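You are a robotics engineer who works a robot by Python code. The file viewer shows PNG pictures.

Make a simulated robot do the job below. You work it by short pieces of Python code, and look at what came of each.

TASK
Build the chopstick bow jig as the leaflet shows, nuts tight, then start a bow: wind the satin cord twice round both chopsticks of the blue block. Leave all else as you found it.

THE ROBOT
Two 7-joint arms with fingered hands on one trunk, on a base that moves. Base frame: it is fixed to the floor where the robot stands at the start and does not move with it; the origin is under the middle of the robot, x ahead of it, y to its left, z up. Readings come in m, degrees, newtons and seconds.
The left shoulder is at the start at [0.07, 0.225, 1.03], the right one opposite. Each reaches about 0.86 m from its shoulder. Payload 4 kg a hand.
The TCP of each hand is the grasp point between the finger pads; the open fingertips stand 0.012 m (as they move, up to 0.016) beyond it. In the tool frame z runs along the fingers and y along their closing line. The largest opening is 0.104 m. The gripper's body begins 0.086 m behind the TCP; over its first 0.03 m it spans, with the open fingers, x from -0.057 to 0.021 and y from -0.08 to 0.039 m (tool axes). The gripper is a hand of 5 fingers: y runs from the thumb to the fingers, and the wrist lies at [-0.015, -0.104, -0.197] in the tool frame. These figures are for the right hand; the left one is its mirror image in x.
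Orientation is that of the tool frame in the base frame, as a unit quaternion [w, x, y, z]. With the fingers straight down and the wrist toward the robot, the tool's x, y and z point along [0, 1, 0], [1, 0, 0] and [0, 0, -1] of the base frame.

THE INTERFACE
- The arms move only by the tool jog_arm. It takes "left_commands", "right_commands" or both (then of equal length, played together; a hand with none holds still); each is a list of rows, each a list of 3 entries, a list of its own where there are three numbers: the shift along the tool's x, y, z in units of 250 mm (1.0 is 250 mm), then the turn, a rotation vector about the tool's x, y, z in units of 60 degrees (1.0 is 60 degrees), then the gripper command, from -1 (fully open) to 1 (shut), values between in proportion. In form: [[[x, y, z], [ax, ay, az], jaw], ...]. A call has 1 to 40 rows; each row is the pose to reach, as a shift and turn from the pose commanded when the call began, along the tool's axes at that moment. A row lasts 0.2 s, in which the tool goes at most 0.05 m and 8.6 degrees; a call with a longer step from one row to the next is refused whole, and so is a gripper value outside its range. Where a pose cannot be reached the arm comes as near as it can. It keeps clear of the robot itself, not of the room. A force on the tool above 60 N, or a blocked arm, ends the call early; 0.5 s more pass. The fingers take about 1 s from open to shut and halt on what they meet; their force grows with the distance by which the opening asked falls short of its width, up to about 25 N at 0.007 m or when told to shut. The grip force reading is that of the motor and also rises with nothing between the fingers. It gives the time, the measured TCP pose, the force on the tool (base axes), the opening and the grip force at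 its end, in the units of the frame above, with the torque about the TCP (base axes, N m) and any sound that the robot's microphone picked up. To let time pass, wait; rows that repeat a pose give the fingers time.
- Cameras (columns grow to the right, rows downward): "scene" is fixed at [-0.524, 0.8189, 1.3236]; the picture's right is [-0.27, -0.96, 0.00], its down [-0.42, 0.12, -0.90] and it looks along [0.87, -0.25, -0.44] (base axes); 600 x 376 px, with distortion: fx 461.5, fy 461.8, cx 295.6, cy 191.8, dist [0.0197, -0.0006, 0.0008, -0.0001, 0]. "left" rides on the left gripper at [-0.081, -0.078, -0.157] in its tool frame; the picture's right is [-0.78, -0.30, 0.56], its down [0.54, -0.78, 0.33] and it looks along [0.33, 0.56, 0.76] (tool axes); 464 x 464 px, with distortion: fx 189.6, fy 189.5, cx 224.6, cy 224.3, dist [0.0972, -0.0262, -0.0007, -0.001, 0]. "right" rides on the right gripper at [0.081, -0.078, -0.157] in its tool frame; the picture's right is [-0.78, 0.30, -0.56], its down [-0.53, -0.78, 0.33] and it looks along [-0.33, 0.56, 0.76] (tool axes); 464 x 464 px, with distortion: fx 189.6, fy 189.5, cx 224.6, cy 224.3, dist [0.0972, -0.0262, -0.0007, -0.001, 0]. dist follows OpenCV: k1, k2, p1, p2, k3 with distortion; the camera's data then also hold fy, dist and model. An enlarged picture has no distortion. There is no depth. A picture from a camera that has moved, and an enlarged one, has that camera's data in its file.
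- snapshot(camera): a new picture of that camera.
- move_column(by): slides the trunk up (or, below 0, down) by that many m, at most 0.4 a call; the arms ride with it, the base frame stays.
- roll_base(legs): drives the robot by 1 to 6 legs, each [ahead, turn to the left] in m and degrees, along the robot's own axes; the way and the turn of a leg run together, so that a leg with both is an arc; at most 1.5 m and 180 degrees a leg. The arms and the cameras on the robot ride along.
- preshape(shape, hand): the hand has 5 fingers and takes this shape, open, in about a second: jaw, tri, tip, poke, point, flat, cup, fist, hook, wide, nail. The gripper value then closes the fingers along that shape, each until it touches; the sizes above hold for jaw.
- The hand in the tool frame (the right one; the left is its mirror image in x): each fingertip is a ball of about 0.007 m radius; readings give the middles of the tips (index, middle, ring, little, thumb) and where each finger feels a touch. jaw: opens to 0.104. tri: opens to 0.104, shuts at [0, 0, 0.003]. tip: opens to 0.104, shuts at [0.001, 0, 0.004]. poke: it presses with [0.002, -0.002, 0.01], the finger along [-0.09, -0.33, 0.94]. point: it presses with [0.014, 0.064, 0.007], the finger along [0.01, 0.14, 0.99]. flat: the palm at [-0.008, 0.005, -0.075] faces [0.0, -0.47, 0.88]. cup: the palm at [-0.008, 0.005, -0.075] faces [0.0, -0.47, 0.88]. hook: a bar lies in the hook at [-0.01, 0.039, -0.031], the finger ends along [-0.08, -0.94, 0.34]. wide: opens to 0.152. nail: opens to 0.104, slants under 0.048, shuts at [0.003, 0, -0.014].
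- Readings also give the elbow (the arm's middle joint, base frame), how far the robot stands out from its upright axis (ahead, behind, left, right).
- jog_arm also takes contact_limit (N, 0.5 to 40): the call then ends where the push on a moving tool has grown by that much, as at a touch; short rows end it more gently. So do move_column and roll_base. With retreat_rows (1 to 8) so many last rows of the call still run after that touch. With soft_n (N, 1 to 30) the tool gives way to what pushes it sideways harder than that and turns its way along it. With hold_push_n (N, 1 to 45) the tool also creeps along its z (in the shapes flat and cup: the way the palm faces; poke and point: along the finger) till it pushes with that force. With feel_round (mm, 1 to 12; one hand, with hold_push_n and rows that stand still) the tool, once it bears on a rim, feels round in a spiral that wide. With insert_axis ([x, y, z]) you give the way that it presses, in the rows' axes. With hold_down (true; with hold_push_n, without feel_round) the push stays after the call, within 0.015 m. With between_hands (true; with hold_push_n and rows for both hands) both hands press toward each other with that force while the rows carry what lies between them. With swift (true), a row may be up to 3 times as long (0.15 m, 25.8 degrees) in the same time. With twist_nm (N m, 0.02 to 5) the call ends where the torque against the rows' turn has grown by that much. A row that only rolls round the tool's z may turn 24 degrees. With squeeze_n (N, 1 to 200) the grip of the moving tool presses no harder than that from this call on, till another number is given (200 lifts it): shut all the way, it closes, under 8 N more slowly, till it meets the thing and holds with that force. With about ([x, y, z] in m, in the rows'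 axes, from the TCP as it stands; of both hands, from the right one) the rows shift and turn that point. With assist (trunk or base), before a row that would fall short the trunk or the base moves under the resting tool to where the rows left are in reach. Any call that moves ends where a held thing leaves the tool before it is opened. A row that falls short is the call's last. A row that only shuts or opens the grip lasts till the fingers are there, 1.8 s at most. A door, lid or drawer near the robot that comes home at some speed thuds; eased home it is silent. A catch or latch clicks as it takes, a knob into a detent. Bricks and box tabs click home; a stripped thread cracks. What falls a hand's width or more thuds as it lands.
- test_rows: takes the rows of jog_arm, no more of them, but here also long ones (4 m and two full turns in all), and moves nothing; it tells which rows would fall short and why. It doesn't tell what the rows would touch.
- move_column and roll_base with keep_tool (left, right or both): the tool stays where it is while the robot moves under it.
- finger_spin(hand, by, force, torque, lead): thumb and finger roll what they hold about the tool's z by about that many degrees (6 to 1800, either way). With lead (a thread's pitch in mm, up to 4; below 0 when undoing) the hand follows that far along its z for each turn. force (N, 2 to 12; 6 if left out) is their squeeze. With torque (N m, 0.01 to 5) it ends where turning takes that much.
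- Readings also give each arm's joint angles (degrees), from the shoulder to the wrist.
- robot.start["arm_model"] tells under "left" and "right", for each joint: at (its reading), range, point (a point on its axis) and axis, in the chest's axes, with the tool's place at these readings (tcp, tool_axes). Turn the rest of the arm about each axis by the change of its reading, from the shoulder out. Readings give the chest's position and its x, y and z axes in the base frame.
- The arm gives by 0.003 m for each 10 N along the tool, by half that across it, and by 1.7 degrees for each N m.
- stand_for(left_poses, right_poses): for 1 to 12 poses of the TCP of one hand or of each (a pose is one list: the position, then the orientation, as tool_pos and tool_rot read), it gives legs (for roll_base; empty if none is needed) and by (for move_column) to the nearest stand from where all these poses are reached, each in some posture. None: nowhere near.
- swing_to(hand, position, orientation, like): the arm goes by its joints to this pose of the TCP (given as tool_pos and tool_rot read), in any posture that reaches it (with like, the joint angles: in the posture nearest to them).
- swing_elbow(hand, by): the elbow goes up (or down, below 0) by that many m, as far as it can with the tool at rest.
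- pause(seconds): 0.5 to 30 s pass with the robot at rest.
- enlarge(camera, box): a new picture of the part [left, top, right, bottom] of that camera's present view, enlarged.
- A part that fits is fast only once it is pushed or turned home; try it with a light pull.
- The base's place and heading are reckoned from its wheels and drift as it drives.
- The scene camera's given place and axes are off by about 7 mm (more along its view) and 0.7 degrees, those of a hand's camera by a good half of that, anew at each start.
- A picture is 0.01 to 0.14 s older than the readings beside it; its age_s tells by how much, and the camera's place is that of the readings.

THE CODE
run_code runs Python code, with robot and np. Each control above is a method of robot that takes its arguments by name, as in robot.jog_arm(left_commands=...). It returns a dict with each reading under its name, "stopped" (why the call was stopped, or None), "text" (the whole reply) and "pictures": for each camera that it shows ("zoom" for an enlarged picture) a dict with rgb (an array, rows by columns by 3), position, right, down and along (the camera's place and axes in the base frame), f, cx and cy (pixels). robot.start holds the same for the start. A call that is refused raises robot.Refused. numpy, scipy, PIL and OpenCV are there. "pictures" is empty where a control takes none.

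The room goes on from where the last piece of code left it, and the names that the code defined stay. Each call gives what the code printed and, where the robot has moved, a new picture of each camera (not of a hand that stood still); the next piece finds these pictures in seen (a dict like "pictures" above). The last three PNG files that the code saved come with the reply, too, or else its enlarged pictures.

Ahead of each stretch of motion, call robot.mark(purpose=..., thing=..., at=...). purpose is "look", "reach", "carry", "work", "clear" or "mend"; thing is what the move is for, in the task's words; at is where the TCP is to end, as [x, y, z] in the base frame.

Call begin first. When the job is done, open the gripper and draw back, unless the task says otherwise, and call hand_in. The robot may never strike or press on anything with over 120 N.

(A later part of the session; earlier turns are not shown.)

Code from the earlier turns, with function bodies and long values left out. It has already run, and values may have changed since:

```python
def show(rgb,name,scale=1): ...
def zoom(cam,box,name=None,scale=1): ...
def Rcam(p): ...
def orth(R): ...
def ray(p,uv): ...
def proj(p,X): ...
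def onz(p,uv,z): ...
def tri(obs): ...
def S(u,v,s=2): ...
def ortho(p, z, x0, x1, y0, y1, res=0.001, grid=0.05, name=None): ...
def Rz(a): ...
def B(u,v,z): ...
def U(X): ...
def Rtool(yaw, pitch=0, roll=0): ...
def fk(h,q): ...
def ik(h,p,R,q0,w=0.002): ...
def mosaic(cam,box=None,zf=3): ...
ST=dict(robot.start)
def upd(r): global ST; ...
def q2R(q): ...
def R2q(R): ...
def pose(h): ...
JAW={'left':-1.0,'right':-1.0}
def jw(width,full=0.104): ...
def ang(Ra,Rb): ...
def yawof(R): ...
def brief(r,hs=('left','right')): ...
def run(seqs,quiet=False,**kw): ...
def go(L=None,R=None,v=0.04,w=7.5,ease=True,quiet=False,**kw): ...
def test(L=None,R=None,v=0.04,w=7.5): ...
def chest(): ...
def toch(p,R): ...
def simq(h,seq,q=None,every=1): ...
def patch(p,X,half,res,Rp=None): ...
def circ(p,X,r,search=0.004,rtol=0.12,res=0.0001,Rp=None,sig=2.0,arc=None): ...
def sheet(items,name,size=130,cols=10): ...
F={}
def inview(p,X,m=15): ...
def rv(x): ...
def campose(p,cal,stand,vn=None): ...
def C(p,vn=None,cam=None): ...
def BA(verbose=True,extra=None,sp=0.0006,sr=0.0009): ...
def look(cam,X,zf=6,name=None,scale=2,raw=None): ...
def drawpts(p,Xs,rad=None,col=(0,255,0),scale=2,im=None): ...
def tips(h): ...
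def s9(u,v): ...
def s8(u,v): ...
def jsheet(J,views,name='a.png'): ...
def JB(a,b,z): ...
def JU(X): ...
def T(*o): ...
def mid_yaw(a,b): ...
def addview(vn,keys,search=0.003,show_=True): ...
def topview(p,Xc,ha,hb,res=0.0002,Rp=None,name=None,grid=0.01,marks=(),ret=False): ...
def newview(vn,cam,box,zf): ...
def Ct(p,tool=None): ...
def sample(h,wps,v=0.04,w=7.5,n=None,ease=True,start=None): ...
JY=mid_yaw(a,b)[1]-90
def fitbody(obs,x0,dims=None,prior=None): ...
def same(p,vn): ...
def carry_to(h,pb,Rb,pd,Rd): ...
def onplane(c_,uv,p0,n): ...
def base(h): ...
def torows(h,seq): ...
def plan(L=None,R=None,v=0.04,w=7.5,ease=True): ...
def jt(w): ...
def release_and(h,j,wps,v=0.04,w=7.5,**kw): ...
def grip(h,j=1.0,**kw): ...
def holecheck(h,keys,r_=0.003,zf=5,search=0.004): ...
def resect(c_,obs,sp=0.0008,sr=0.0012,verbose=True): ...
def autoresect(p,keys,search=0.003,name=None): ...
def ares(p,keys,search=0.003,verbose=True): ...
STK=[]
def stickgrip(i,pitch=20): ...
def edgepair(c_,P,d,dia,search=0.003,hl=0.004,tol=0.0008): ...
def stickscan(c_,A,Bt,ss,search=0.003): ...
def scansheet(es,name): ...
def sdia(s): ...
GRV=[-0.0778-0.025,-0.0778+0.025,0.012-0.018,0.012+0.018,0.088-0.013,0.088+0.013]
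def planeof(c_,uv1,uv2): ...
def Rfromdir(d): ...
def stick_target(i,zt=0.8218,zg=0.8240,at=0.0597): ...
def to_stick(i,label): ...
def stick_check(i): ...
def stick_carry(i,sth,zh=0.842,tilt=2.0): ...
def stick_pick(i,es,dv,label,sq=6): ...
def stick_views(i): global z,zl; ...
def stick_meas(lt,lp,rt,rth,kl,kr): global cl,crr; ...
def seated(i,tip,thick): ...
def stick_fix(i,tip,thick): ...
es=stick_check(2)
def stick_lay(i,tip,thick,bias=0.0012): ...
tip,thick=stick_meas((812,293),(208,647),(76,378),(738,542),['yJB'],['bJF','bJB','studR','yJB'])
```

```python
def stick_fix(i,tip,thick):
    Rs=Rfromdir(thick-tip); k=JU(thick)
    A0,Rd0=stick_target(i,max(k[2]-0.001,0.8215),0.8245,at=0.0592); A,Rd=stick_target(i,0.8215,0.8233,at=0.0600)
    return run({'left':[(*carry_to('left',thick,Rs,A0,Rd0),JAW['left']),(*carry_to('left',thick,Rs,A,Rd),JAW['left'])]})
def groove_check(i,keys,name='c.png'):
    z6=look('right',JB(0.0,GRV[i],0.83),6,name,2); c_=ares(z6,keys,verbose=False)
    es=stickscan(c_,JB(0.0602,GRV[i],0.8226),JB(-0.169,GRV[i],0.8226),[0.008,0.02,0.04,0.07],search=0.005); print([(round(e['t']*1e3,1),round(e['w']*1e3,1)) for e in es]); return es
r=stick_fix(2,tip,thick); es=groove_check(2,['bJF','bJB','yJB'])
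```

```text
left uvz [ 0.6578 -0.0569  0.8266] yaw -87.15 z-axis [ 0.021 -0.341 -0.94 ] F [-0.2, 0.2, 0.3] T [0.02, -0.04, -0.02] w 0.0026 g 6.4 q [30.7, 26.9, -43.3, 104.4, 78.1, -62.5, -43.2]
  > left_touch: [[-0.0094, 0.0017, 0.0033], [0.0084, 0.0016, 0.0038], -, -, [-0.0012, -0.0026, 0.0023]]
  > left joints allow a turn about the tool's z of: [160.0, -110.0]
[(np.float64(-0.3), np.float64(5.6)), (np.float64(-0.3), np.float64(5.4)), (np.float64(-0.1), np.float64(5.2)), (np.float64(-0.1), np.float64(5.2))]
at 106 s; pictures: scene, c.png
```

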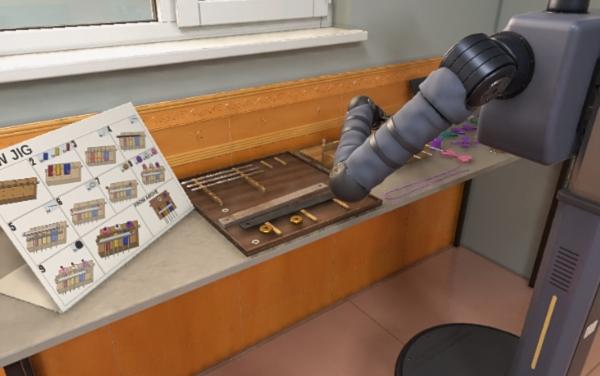

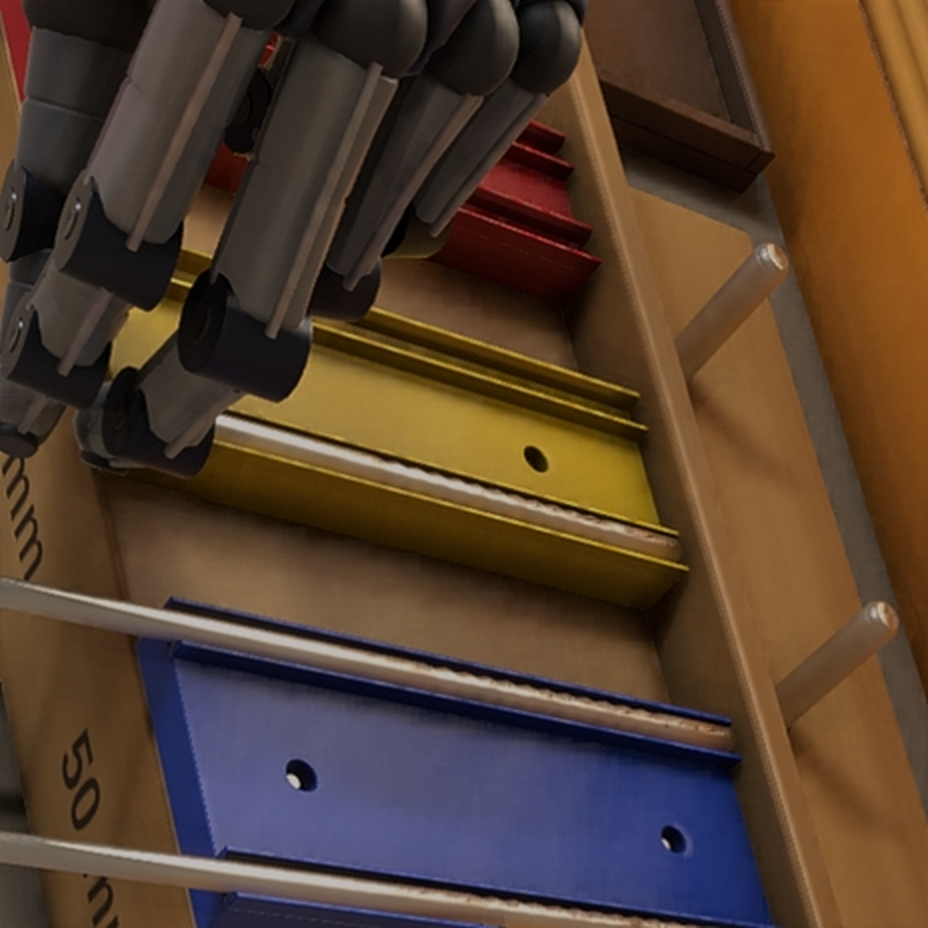

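```python
RS=Rtool(JY-90+1.2,20)
def next_stick(i,label):
    r=to_stick(i,label); es=stick_check(i); zz=look('right',JB(-0.055,GRV[i-1],0.83),3.2,'c.png',2)
    ts=[e['t'] for e in es]
    if abs(np.median(ts))<0.0025 and np.ptp(ts)<0.002:
        r=stick_pick(i,es,0.0017,label); stick_views(i)
next_stick(3,'fourth chopstick')
```

```text
left uvz [0.8324 0.3941 0.8012] yaw 1.29 z-axis [ 0.341  0.005 -0.94 ] F [0.3, -0.6, 0.1] T [0.02, -0.04, 0.04] w 0.0122 g 0.0 q [12.6, 44.3, -6.1, 89.6, 38.0, -41.3, 8.5]
  > left joints allow a turn about the tool's z of: [160.0, -200.0]
t mm [(12, np.float64(-1.0), np.float64(4.4)), (20, np.float64(-1.5), np.float64(4.4)), (60, np.float64(-1.3), np.float64(4.9)), (185, np.float64(-1.1), np.float64(4.8)), (200, np.float64(-1.0), np.float64(4.5)), (215, np.float64(-1.0), np.float64(4.3))] [0.7177 0.0132 0.6963]
left uvz [0.8366 0.3951 0.7864] yaw 0.66 z-axis [ 0.345  0.006 -0.939] F [-0.1, 0.1, 0.9] T [0.03, 0.0, 0.0] w 0.0122 g 0.0 q [13.0, 43.4, -7.3, 86.7, 38.3, -38.6, 6.7]
  > left joints allow a turn about the tool's z of: [150.0, -200.0]
left uvz [0.8367 0.3934 0.787 ] yaw 0.66 z-axis [ 0.345  0.006 -0.939] F [-0.1, 0.2, 0.2] T [0.01, 0.01, -0.02] w 0.0022 g 6.3 q [12.9, 43.4, -7.3, 86.9, 38.1, -38.7, 6.9]
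  > left_mean force: [0.11, 0.25, 0.53]
  > left_touch: [[-0.0081, 0.0019, 0.0051], [0.0098, 0.0023, 0.0049], -, -, [0.0004, -0.0038, 0.0045]]
  > right_mean force: [-0.26, -0.02, -0.04]
  > left joints allow a turn about the tool's z of: [150.0, -200.0]
[[-0.0092, 0.0068, 0.0045], [0.0089, 0.0074, 0.0039], [0.0252, -0.0068, -0.0593], [0.0351, -0.0081, -0.0659], [0.0002, -0.0092, 0.0017]]
left uvz [ 0.6533 -0.0203  0.8429] yaw -88.09 z-axis [ 0.05  -0.336 -0.941] F [0.8, 0.7, -0.4] T [0.03, -0.03, 0.02] w 0.002 g 6.4 q [29.1, 32.2, -39.4, 109.2, 81.3, -64.2, -44.6]
  > left_touch: [[-0.0091, 0.0024, 0.003], [0.0085, 0.0011, 0.0057], -, -, [-0.0002, -0.0039, 0.004]]
  > left joints allow a turn about the tool's z of: [170.0, -130.0]
[[-0.0076, 0.0074, 0.0036], [0.0089, 0.0074, 0.0039], [0.0265, -0.0045, -0.066], [0.0363, -0.005, -0.0708], [0.0002, -0.0092, 0.0017]]
at 118 s; pictures: scene, left, c.png, b.png, a.png
```

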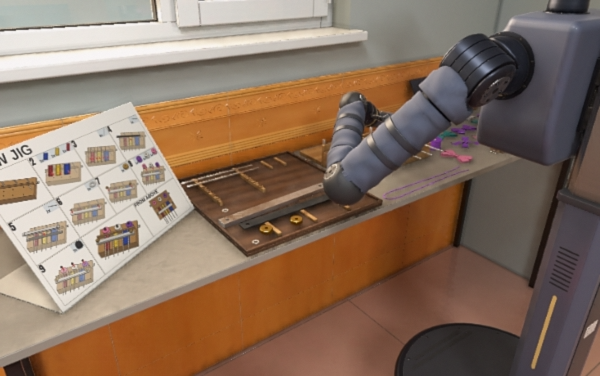

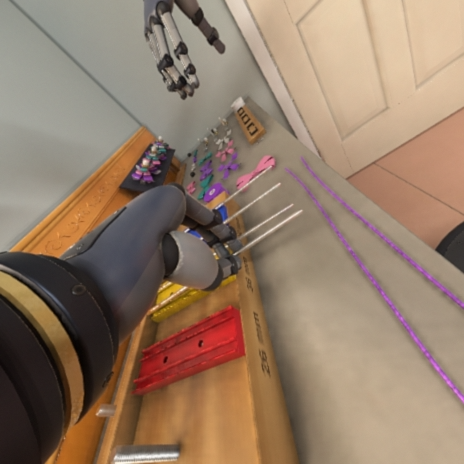

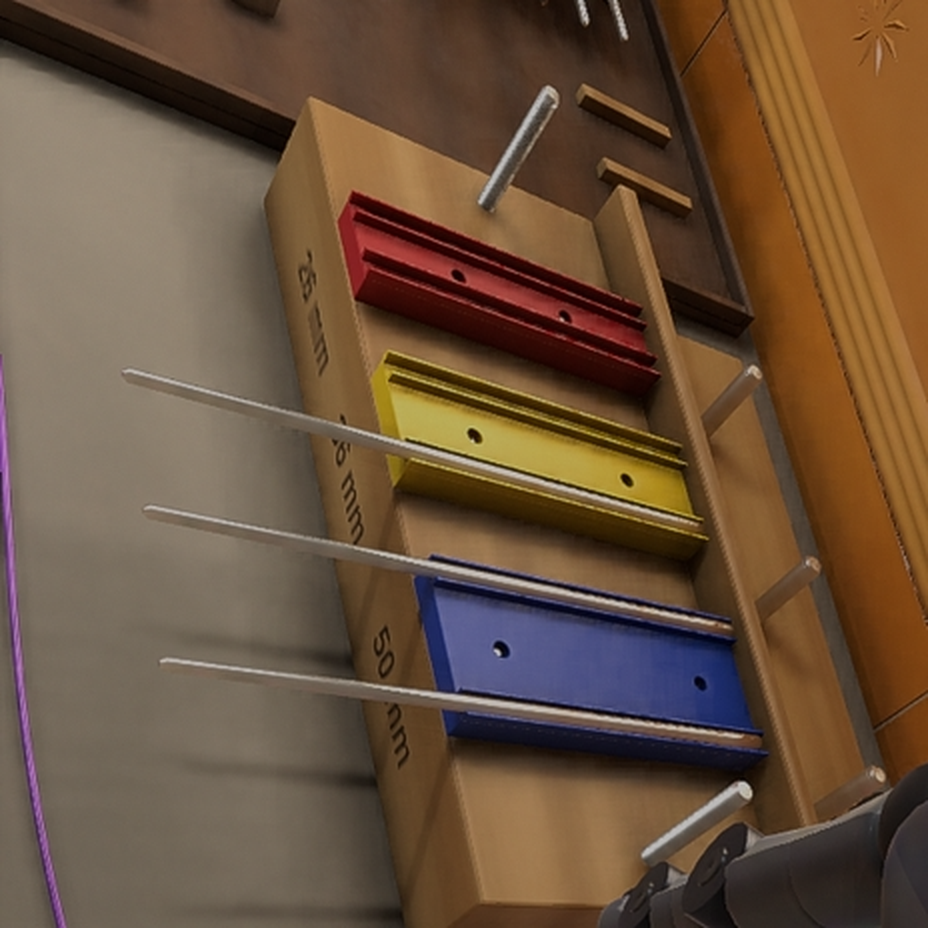

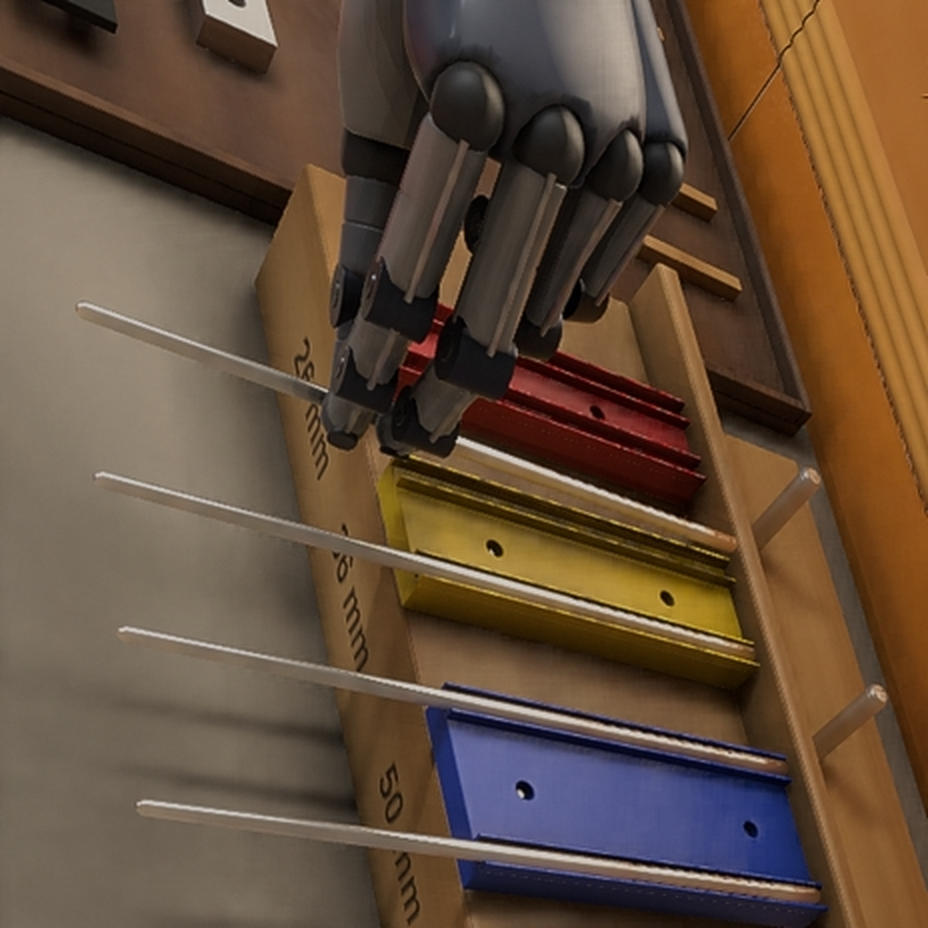

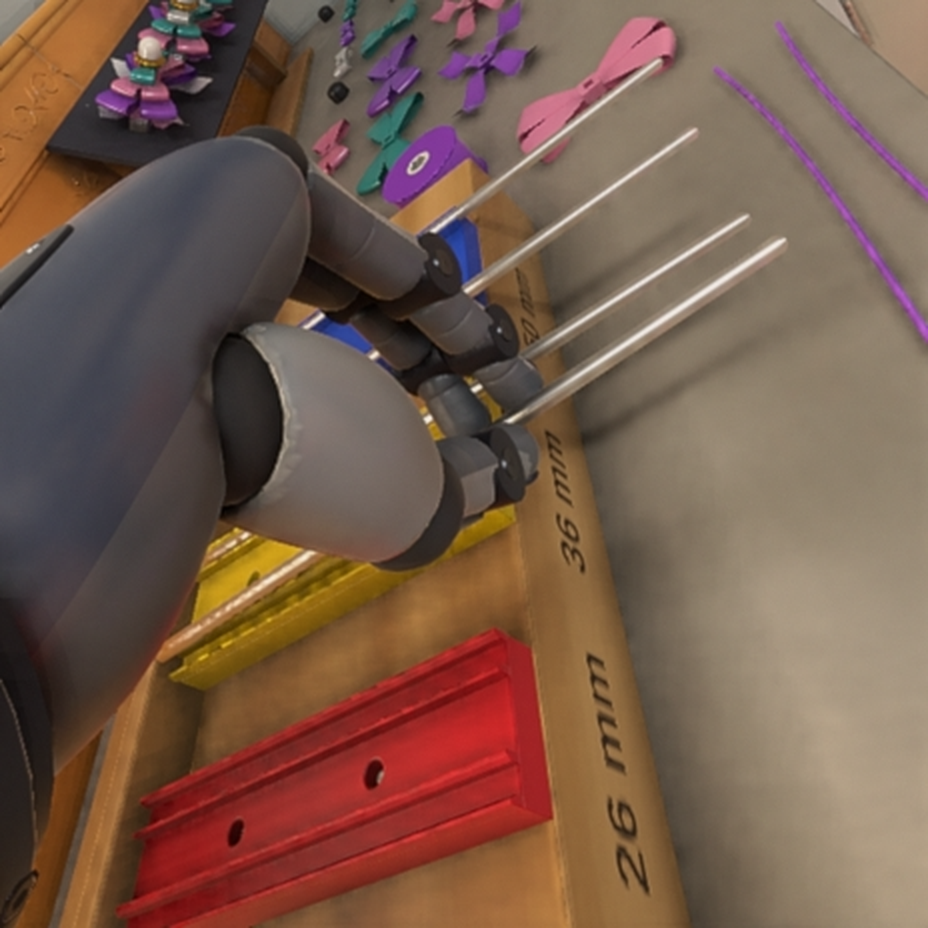

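```python
for k,a_ in (('rJF',-0.0323),('rJB',0.0177)): F[k]=[JB(a_,0.088,0.82),0.003]
tip,thick=stick_meas((785,243),(175,646),(78,307),(736,545),['rJF','rJB'],['bJF','bJB','yJF','yJB'])
if abs(np.linalg.norm(tip-thick)-0.229)<0.003: r=stick_lay(3,tip,thick,bias=0.0002); es=groove_check(3,['yJF','yJB','bJB']); zl=look('left',JB(-0.075,GRV[3],0.83),2,'a.png',2)
```

```text
resect shift [-0.25  0.52 -0.18] [ 0.01  0.03 -0.02] res [-0.08 -0.18 -0.24 -0.04  0.06  0.01  0.24  0.16]
resect shift [0.2  1.28 0.06] [ 0.02 -0.    0.03] res [-0.1  -0.01  0.06  0.09]
tip [-0.1732  0.0288  0.8405] thick [0.0562 0.0326 0.8325] len 0.22957220572599463 0.00013850793165706932
in tool [-0.0805 -0.001  -0.001 ] [ 0.1485 -0.0046  0.0153]
left uvz [ 0.6591 -0.0198  0.8306] yaw -89.30 z-axis [ 0.059 -0.338 -0.939] F [0.4, -0.6, 0.8] T [-0.03, -0.03, 0.0] w 0.002 g 6.5 q [28.5, 31.7, -39.8, 106.9, 81.8, -63.5, -48.6]
  > left_touch: [[-0.0093, 0.0017, 0.004], [0.0091, 0.0021, 0.005], -, -, [0.0003, -0.0043, 0.0037]]
  > left joints allow a turn about the tool's z of: [160.0, -120.0]
[(np.float64(-0.8), np.float64(5.9)), (np.float64(-0.8), np.float64(5.9)), (np.float64(-0.7), np.float64(5.9)), (np.float64(-0.4), np.float64(5.4))]
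at 119 s; pictures: scene, left, c.png, a.png
```

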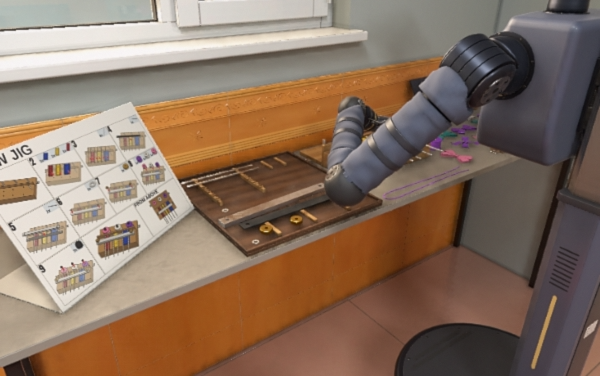

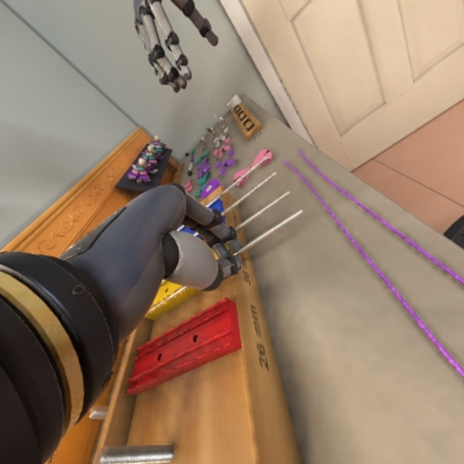

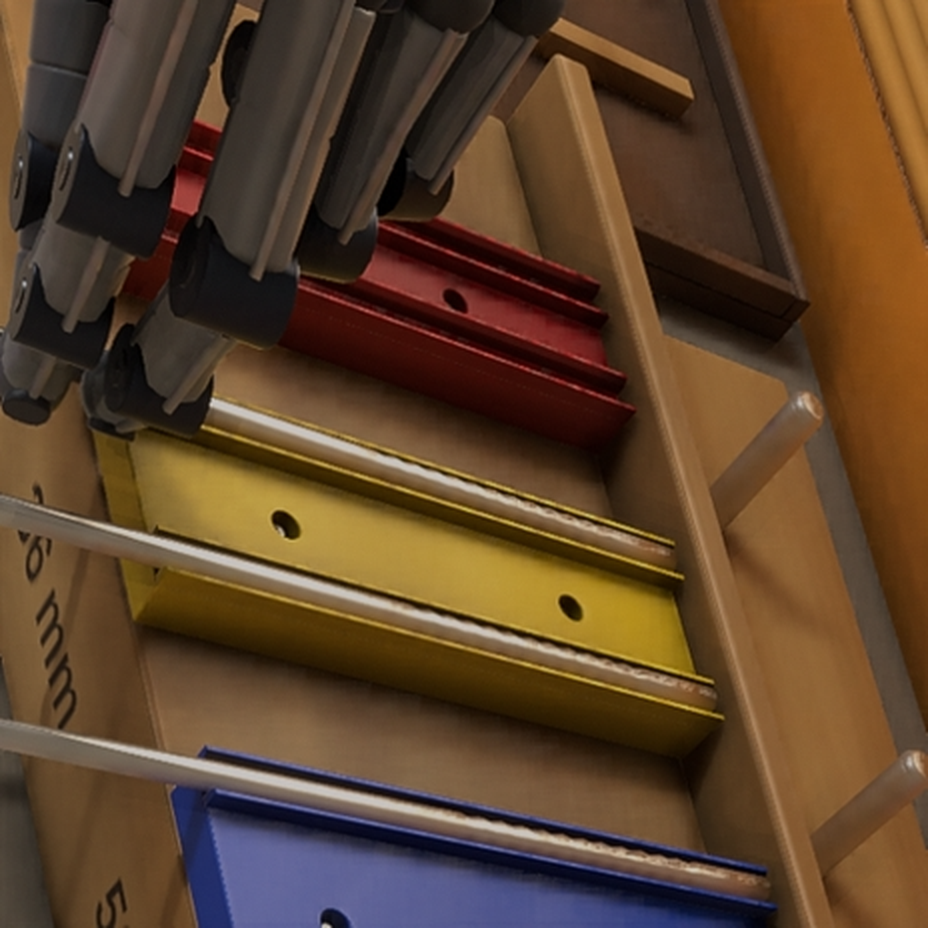

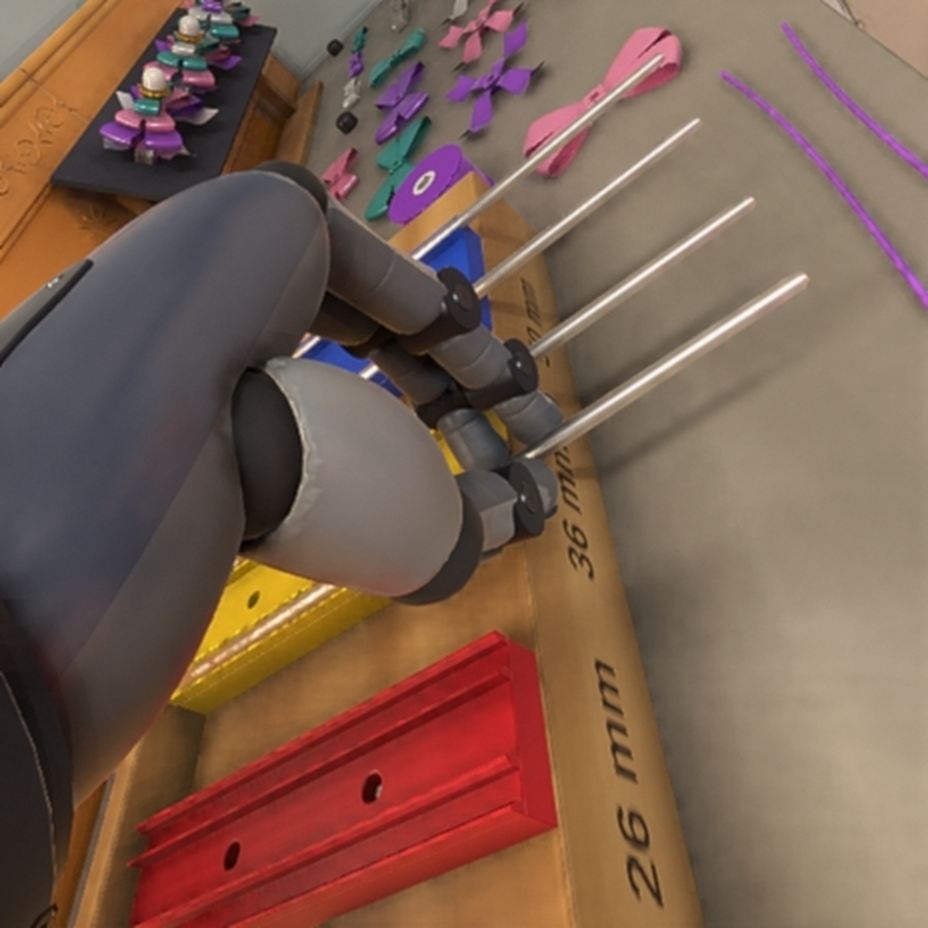

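```python
RS=Rtool(JY-90+0.6,20)
next_stick(4,'fifth chopstick')
```

```text
left uvz [0.8589 0.3921 0.8013] yaw 0.80 z-axis [ 0.346  0.002 -0.938] F [0.0, -0.2, -1.0] T [0.01, 0.01, 0.02] w 0.0097 g 0.1 q [18.1, 42.3, -8.9, 83.9, 38.8, -40.5, 5.4]
  > left joints allow a turn about the tool's z of: [110.0, -170.0]
t mm [(12, np.float64(0.6), np.float64(4.3)), (20, np.float64(0.0), np.float64(4.5)), (60, np.float64(0.2), np.float64(5.0)), (185, np.float64(0.5), np.float64(4.8)), (200, np.float64(0.6), np.float64(4.6)), (215, np.float64(0.6), np.float64(4.4))] [0.7119 0.0116 0.7021]
left uvz [0.8631 0.3958 0.7859] yaw 0.86 z-axis [ 0.347  0.004 -0.938] F [-0.5, -0.6, 0.4] T [-0.02, -0.01, -0.03] w 0.0096 g 0.1 q [19.1, 41.5, -10.1, 80.1, 39.9, -37.9, 3.2]
  > left_touch: [-, -, -, -, [-0.0026, -0.0167, 0.0134]]
  > left joints allow a turn about the tool's z of: [90.0, -160.0]
left uvz [0.8632 0.3958 0.7856] yaw 0.86 z-axis [ 0.347  0.004 -0.938] F [0.6, -0.5, 0.5] T [0.0, 0.01, 0.03] w 0.0 g 5.9 q [19.1, 41.5, -10.1, 80.1, 39.9, -37.9, 3.2]
  > left_mean force: [0.04, -0.05, 0.02]
  > left_touch: [[-0.0095, 0.0024, 0.0034], [0.009, 0.0027, 0.0019], -, -, [-0.0001, -0.003, 0.0024]]
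  > right_mean force: [0.02, -0.02, -0.15]
  > left joints allow a turn about the tool's z of: [90.0, -160.0]
[[-0.0089, 0.0063, 0.0049], [0.0092, 0.0086, 0.003], [0.0248, -0.0069, -0.0571], [0.036, -0.0088, -0.0633], [0.0, -0.0086, 0.0031]]
bad width
at 127 s; pictures: scene, left, c.png, b.png, a.png
```

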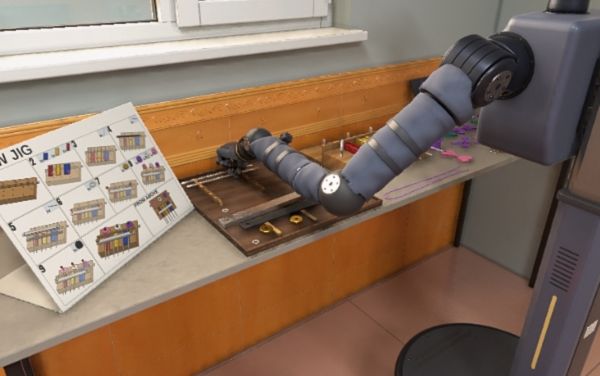

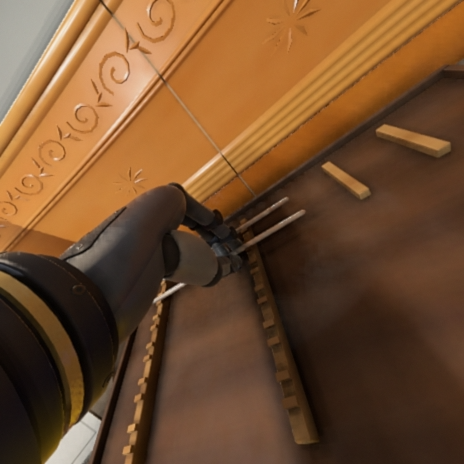

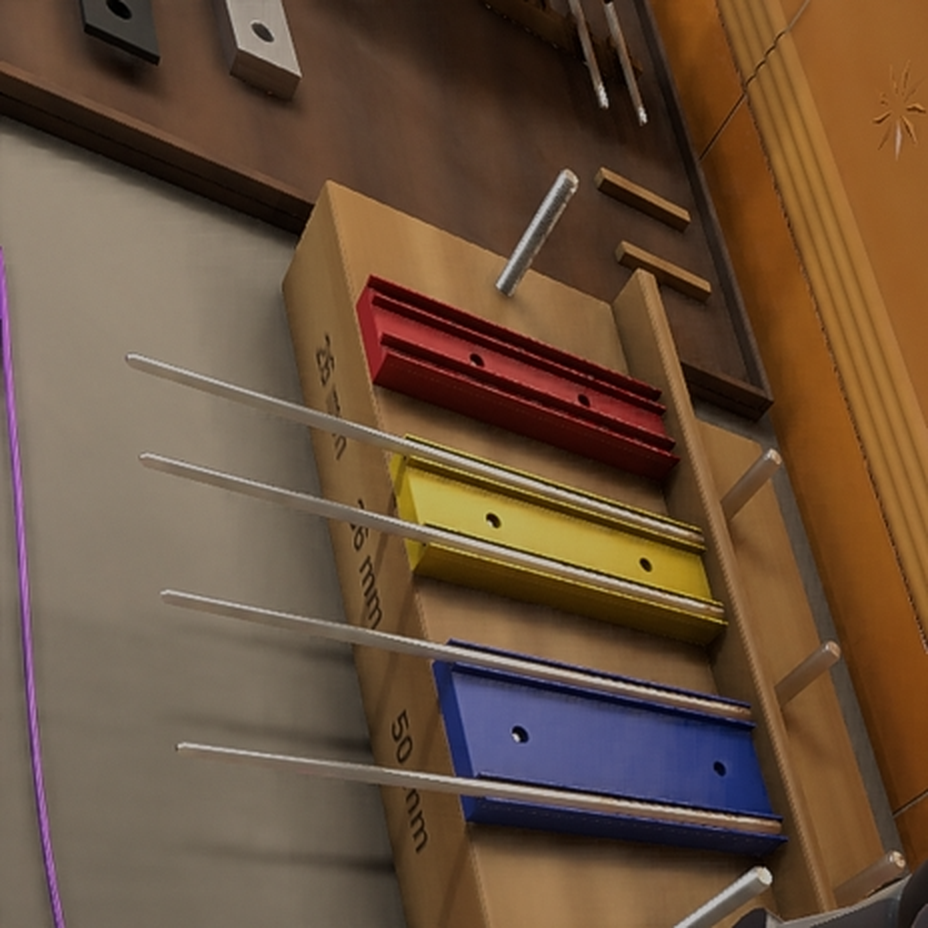

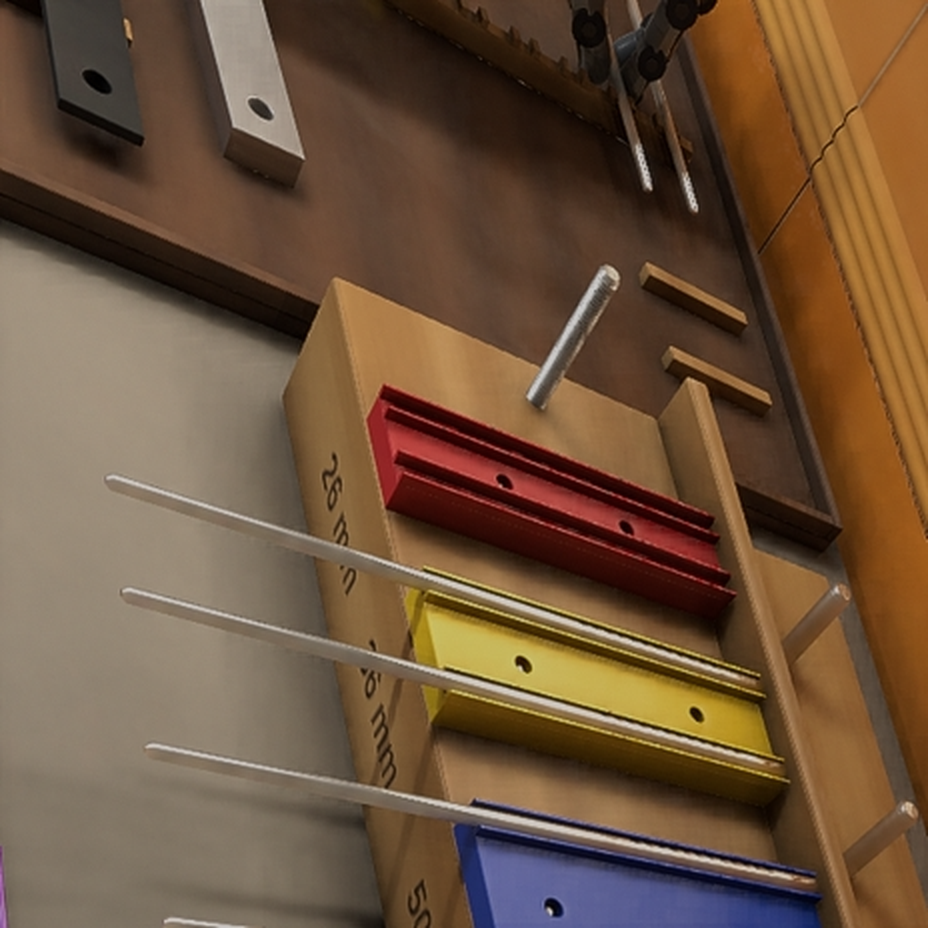

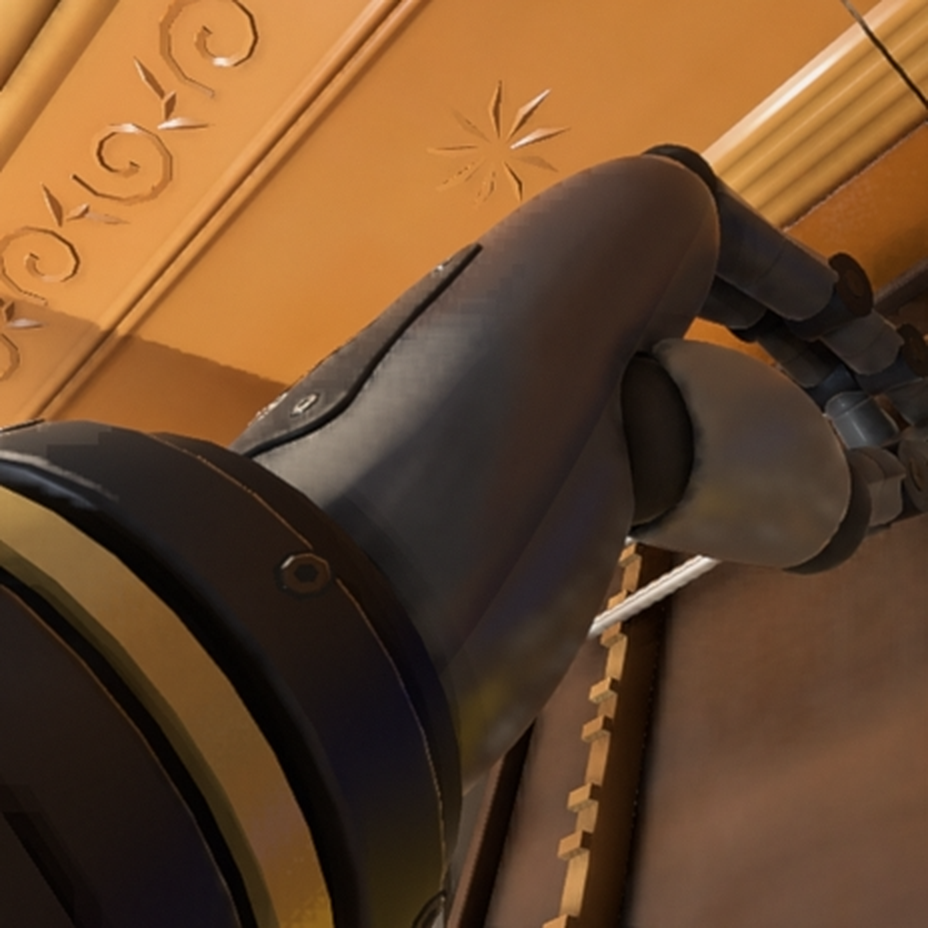

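```python
g,Rg,X=stickgrip(4); sth=np.linalg.norm(X-STK[4][0])+0.0015-0.0017
wl,hov=stick_carry(4,sth)
robot.mark(purpose='carry',thing='fifth chopstick',at=list(JB(0.06-sth,GRV[4],0.828)))
r=go(wl,w=8.2); stick_views(4)
```

```text
left uvz [0.6534 0.0249 0.8483] yaw -88.58 z-axis [ 0.036 -0.338 -0.94 ] F [0.0, -0.2, -0.5] T [0.0, 0.03, 0.0] w 0.0 g 5.9 q [26.7, 36.9, -33.9, 109.2, 87.8, -67.4, -50.0]
  > left_touch: [[-0.0077, 0.0024, 0.0034], [0.0092, 0.0036, 0.0027], -, -, [0.0001, -0.0034, 0.0032]]
  > left joints allow a turn about the tool's z of: [160.0, -130.0]
at 131 s; pictures: scene, left, b.png, a.png
```

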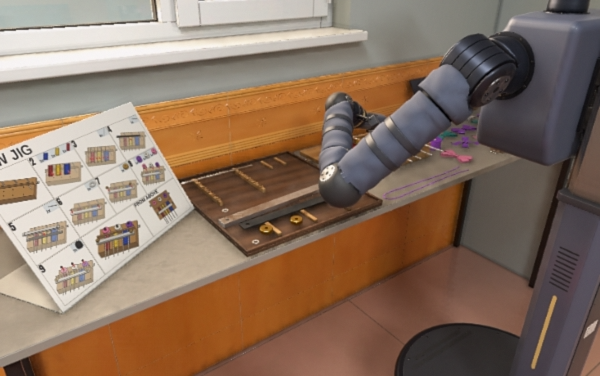

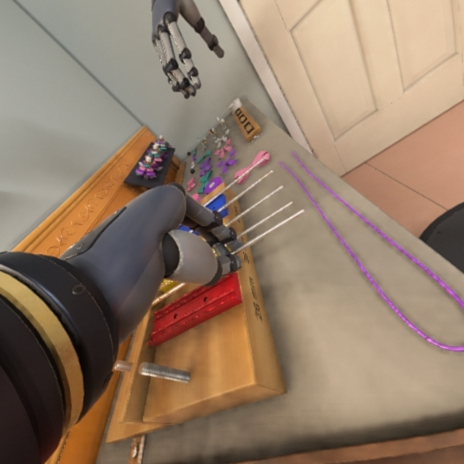

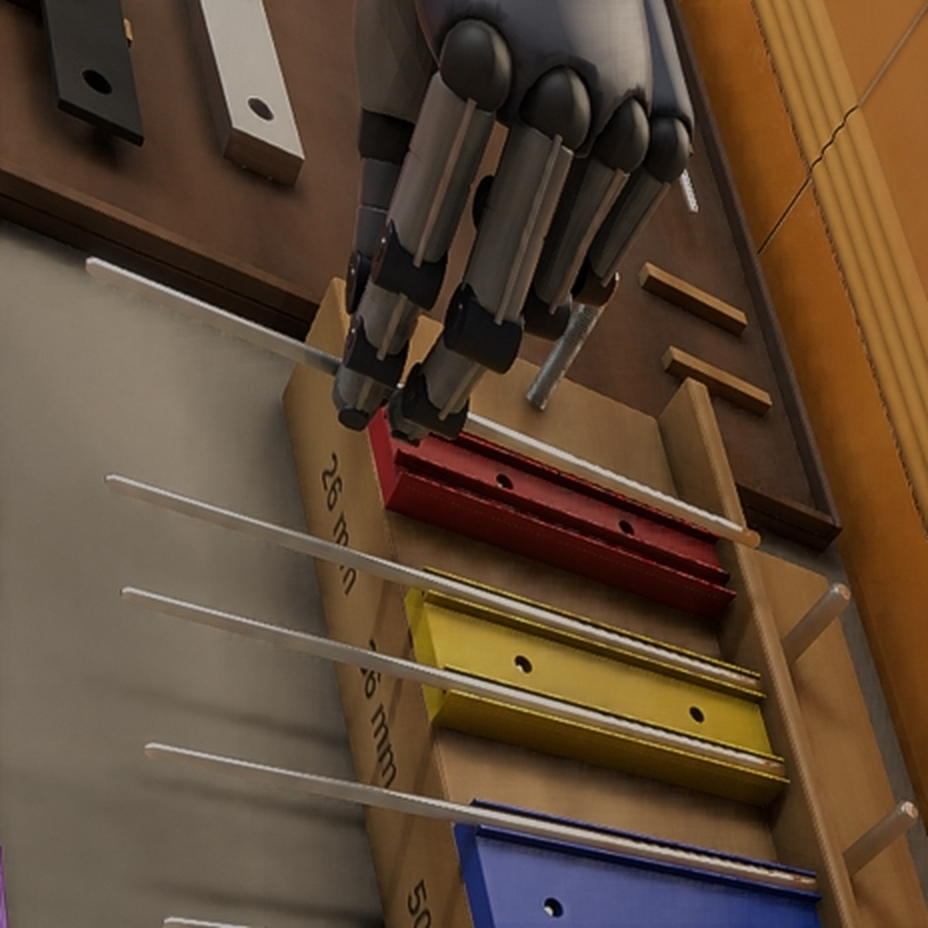

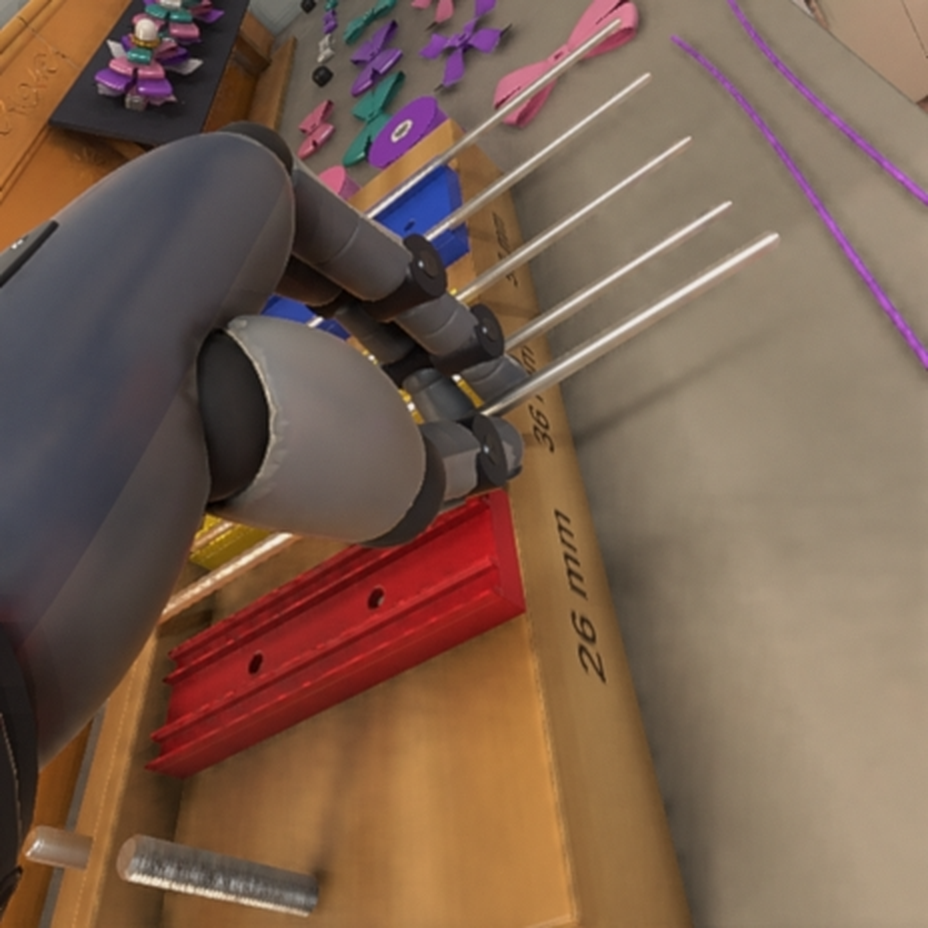

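```python
tip,thick=stick_meas((776,238),(170,609),(88,265),(758,541),['rJF','rJB','studL'],['bJF','yJF','yJB'])
if abs(np.linalg.norm(tip-thick)-0.229)<0.003: r=stick_lay(4,tip,thick,bias=0.0002); es=groove_check(4,['yJF','yJB']); zl=look('left',JB(-0.075,GRV[4],0.83),2,'a.png',2)
```

```text
resect shift [-0.16  0.06  0.07] [0.   0.01 0.  ] res [-0.01 -0.11 -0.    0.09]
resect shift [-0.18  0.89  0.32] [0.04 0.01 0.  ] res [ 0.19  0.09  0.12  0.04 -0.4  -0.09]
tip [-0.1729  0.0753  0.8451] thick [0.0558 0.0739 0.8444] len 0.22870636386965829 2.710990966203174e-05
in tool [-0.0812 -0.0019  0.0005] [0.1473 0.0001 0.0082]
left uvz [0.6577 0.0246 0.8266] yaw -87.85 z-axis [ 0.028 -0.34  -0.94 ] F [-1.0, -0.5, -0.8] T [0.0, 0.0, 0.0] w 0.0 g 5.9 q [25.5, 36.0, -34.6, 106.2, 87.7, -66.3, -52.7]
  > left_touch: [[-0.0077, 0.0015, 0.0034], [0.0106, 0.0032, 0.0036], -, -, [0.0002, -0.0033, 0.0031]]
  > left joints allow a turn about the tool's z of: [160.0, -130.0]
[(np.float64(-0.5), np.float64(4.6)), (np.float64(-0.4), np.float64(4.6)), (np.float64(-0.4), np.float64(4.6)), (np.float64(-0.4), np.float64(4.7))]
at 133 s; pictures: scene, left, c.png, a.png
```

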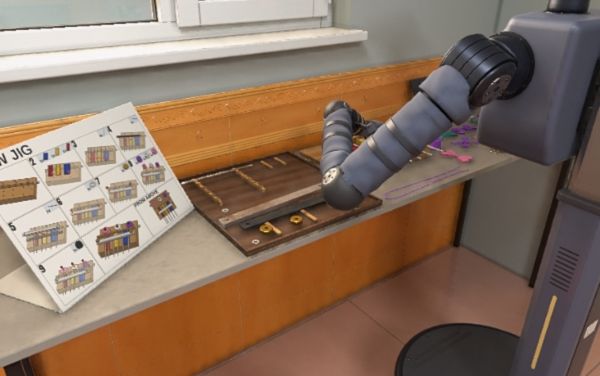

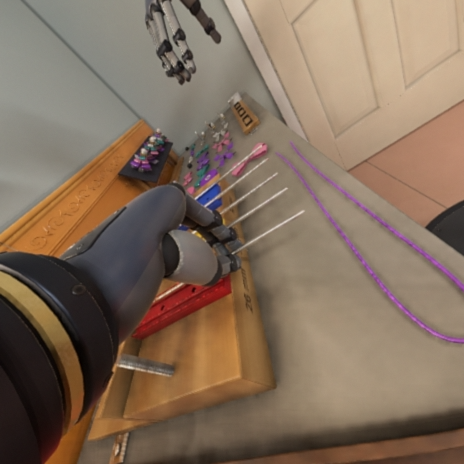

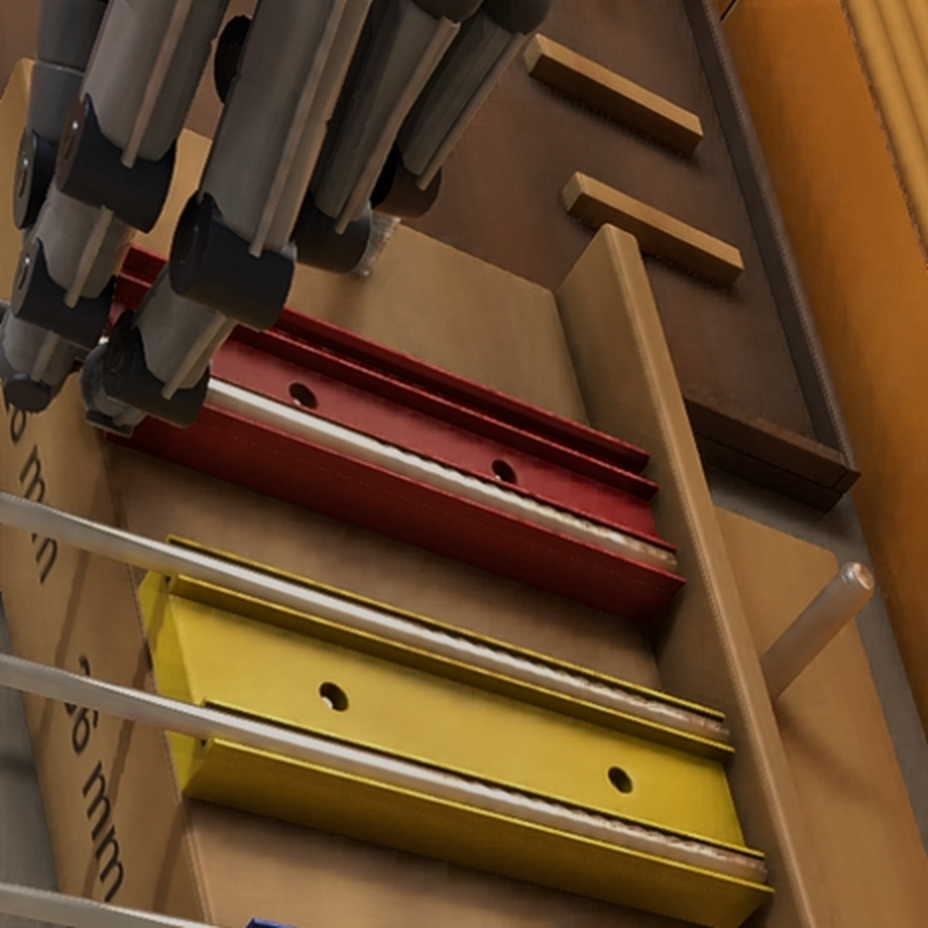

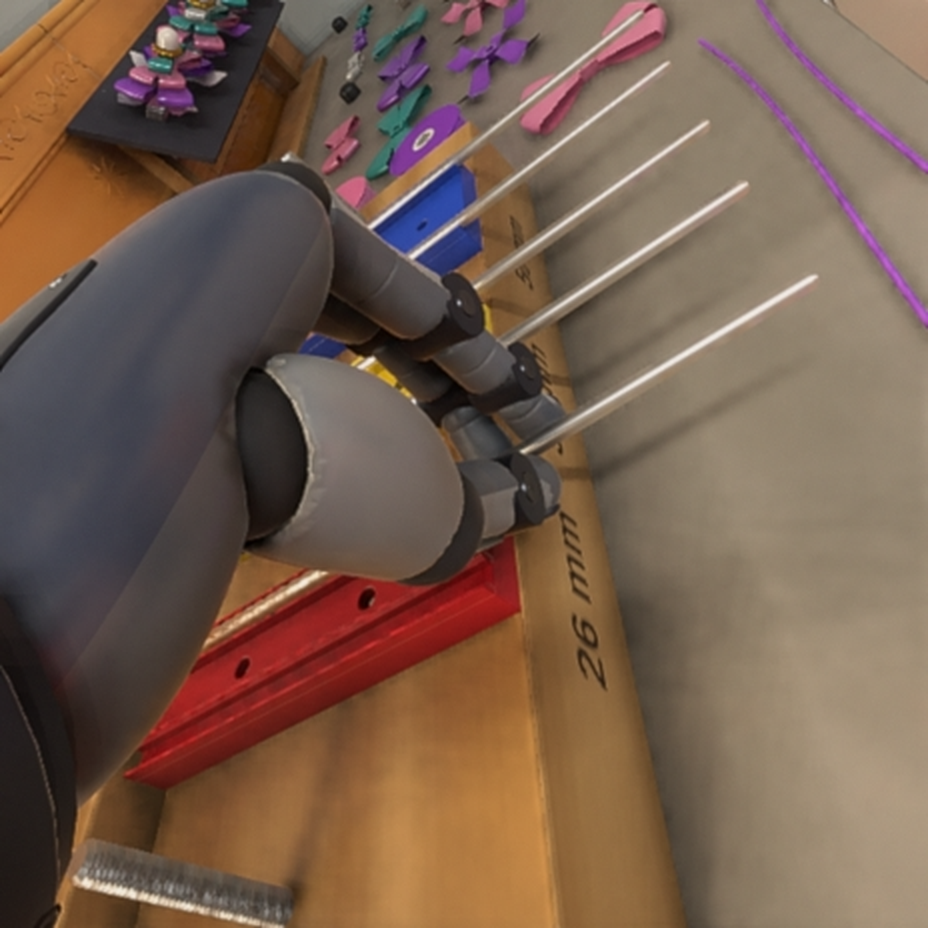

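```python
def ntouch(r,h):
    t=r.get(h+'_touch'); 
    if t is None: return 0
    return sum(1 for x in t if isinstance(x,(list,tuple,np.ndarray)))
def stick_pick(i,es,dv,label,sq=6):
    g,Rg,X=stickgrip(i); t=np.median([e['t'] for e in es]); g1=g+es[-1]['n']*t+B(0,dv,0)
    r=go([(g1-0.009*Rg[:,2],Rg,None),(g1,Rg,None)],v=0.006,contact_limit=3)
    if r['stopped']: return r
    r=grip('left',squeeze_n=sq); print(ST['left_fingertips'],repr(r.get('left_touch')))
    if not (ST['left_width']<0.007 and r['text'].split('left_touch')[1].split('\n')[0].count('[')>=4): print('bad grip'); return r
    sth=np.linalg.norm(X-STK[i][0])+0.0015-dv
    wl,hov=stick_carry(i,sth)
    robot.mark(purpose='carry',thing=label,at=list(JB(0.06-sth,GRV[i],0.828)))
    return go(wl,w=8.2)
next_stick(5,'sixth chopstick')
```

```text
left uvz [0.8859 0.3966 0.8021] yaw 1.08 z-axis [ 0.34   0.009 -0.94 ] F [-0.5, 0.4, 0.3] T [-0.02, -0.02, -0.01] w 0.0133 g 0.1 q [24.4, 39.8, -10.9, 77.0, 39.3, -40.6, 1.9]
  > left joints allow a turn about the tool's z of: [80.0, -140.0]
t mm [(12, np.float64(1.8), np.float64(4.3)), (20, np.float64(1.3), np.float64(4.3)), (60, np.float64(1.2), np.float64(5.1)), (185, np.float64(0.9), np.float64(4.7)), (200, np.float64(0.8), np.float64(4.5)), (215, np.float64(0.8), np.float64(4.3))] [0.7167 0.0161 0.6972]
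left uvz [0.8941 0.3957 0.7853] yaw 1.08 z-axis [ 0.34   0.009 -0.94 ] F [-0.1, -0.3, -0.2] T [0.04, 0.0, 0.0] w 0.0133 g 0.0 q [25.6, 38.3, -12.0, 73.1, 39.5, -38.1, 0.1]
  > left joints allow a turn about the tool's z of: [70.0, -140.0]
left uvz [0.894  0.3956 0.7851] yaw 1.08 z-axis [ 0.34   0.009 -0.94 ] F [0.0, -0.8, 0.1] T [-0.01, -0.04, -0.01] w 0.0029 g 4.0 q [25.6, 38.3, -12.0, 73.2, 39.5, -38.1, 0.2]
  > left_mean force: [0.23, 0.05, 0.25]
  > left_touch: [[-0.0077, 0.0025, 0.0019], [0.0092, 0.0023, 0.0021], -, -, [0.0, -0.0029, 0.0019]]
  > right_mean force: [0.12, 0.1, 0.04]
  > left joints allow a turn about the tool's z of: [70.0, -140.0]
[[-0.0089, 0.0069, 0.0042], [0.0088, 0.0069, 0.0044], [0.0244, -0.0073, -0.0589], [0.0359, -0.008, -0.0648], [0.0003, -0.0084, 0.0033]] [[-0.0077, 0.0025, 0.0019], [0.0092, 0.0023, 0.0021], None, None, [0.0, -0.0029, 0.0019]]
left uvz [0.6431 0.0615 0.8877] yaw -87.42 z-axis [ 0.06  -0.341 -0.938] F [0.1, 0.8, 0.0] T [-0.03, 0.01, 0.01] w 0.0 g 3.6 q [25.3, 42.8, -27.4, 115.1, 92.3, -69.5, -47.3]
  > left joints allow a turn about the tool's z of: [160.0, -120.0]
  > stopped in row 18 (left hand): the held thing left the tool; the commanded pose is now the measured one
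STOPPED stopped in row 18 (left hand): the held thing left the tool; the commanded pose is now the measured one
at 145 s; pictures: scene, left, c.png, b.png, a.png
```

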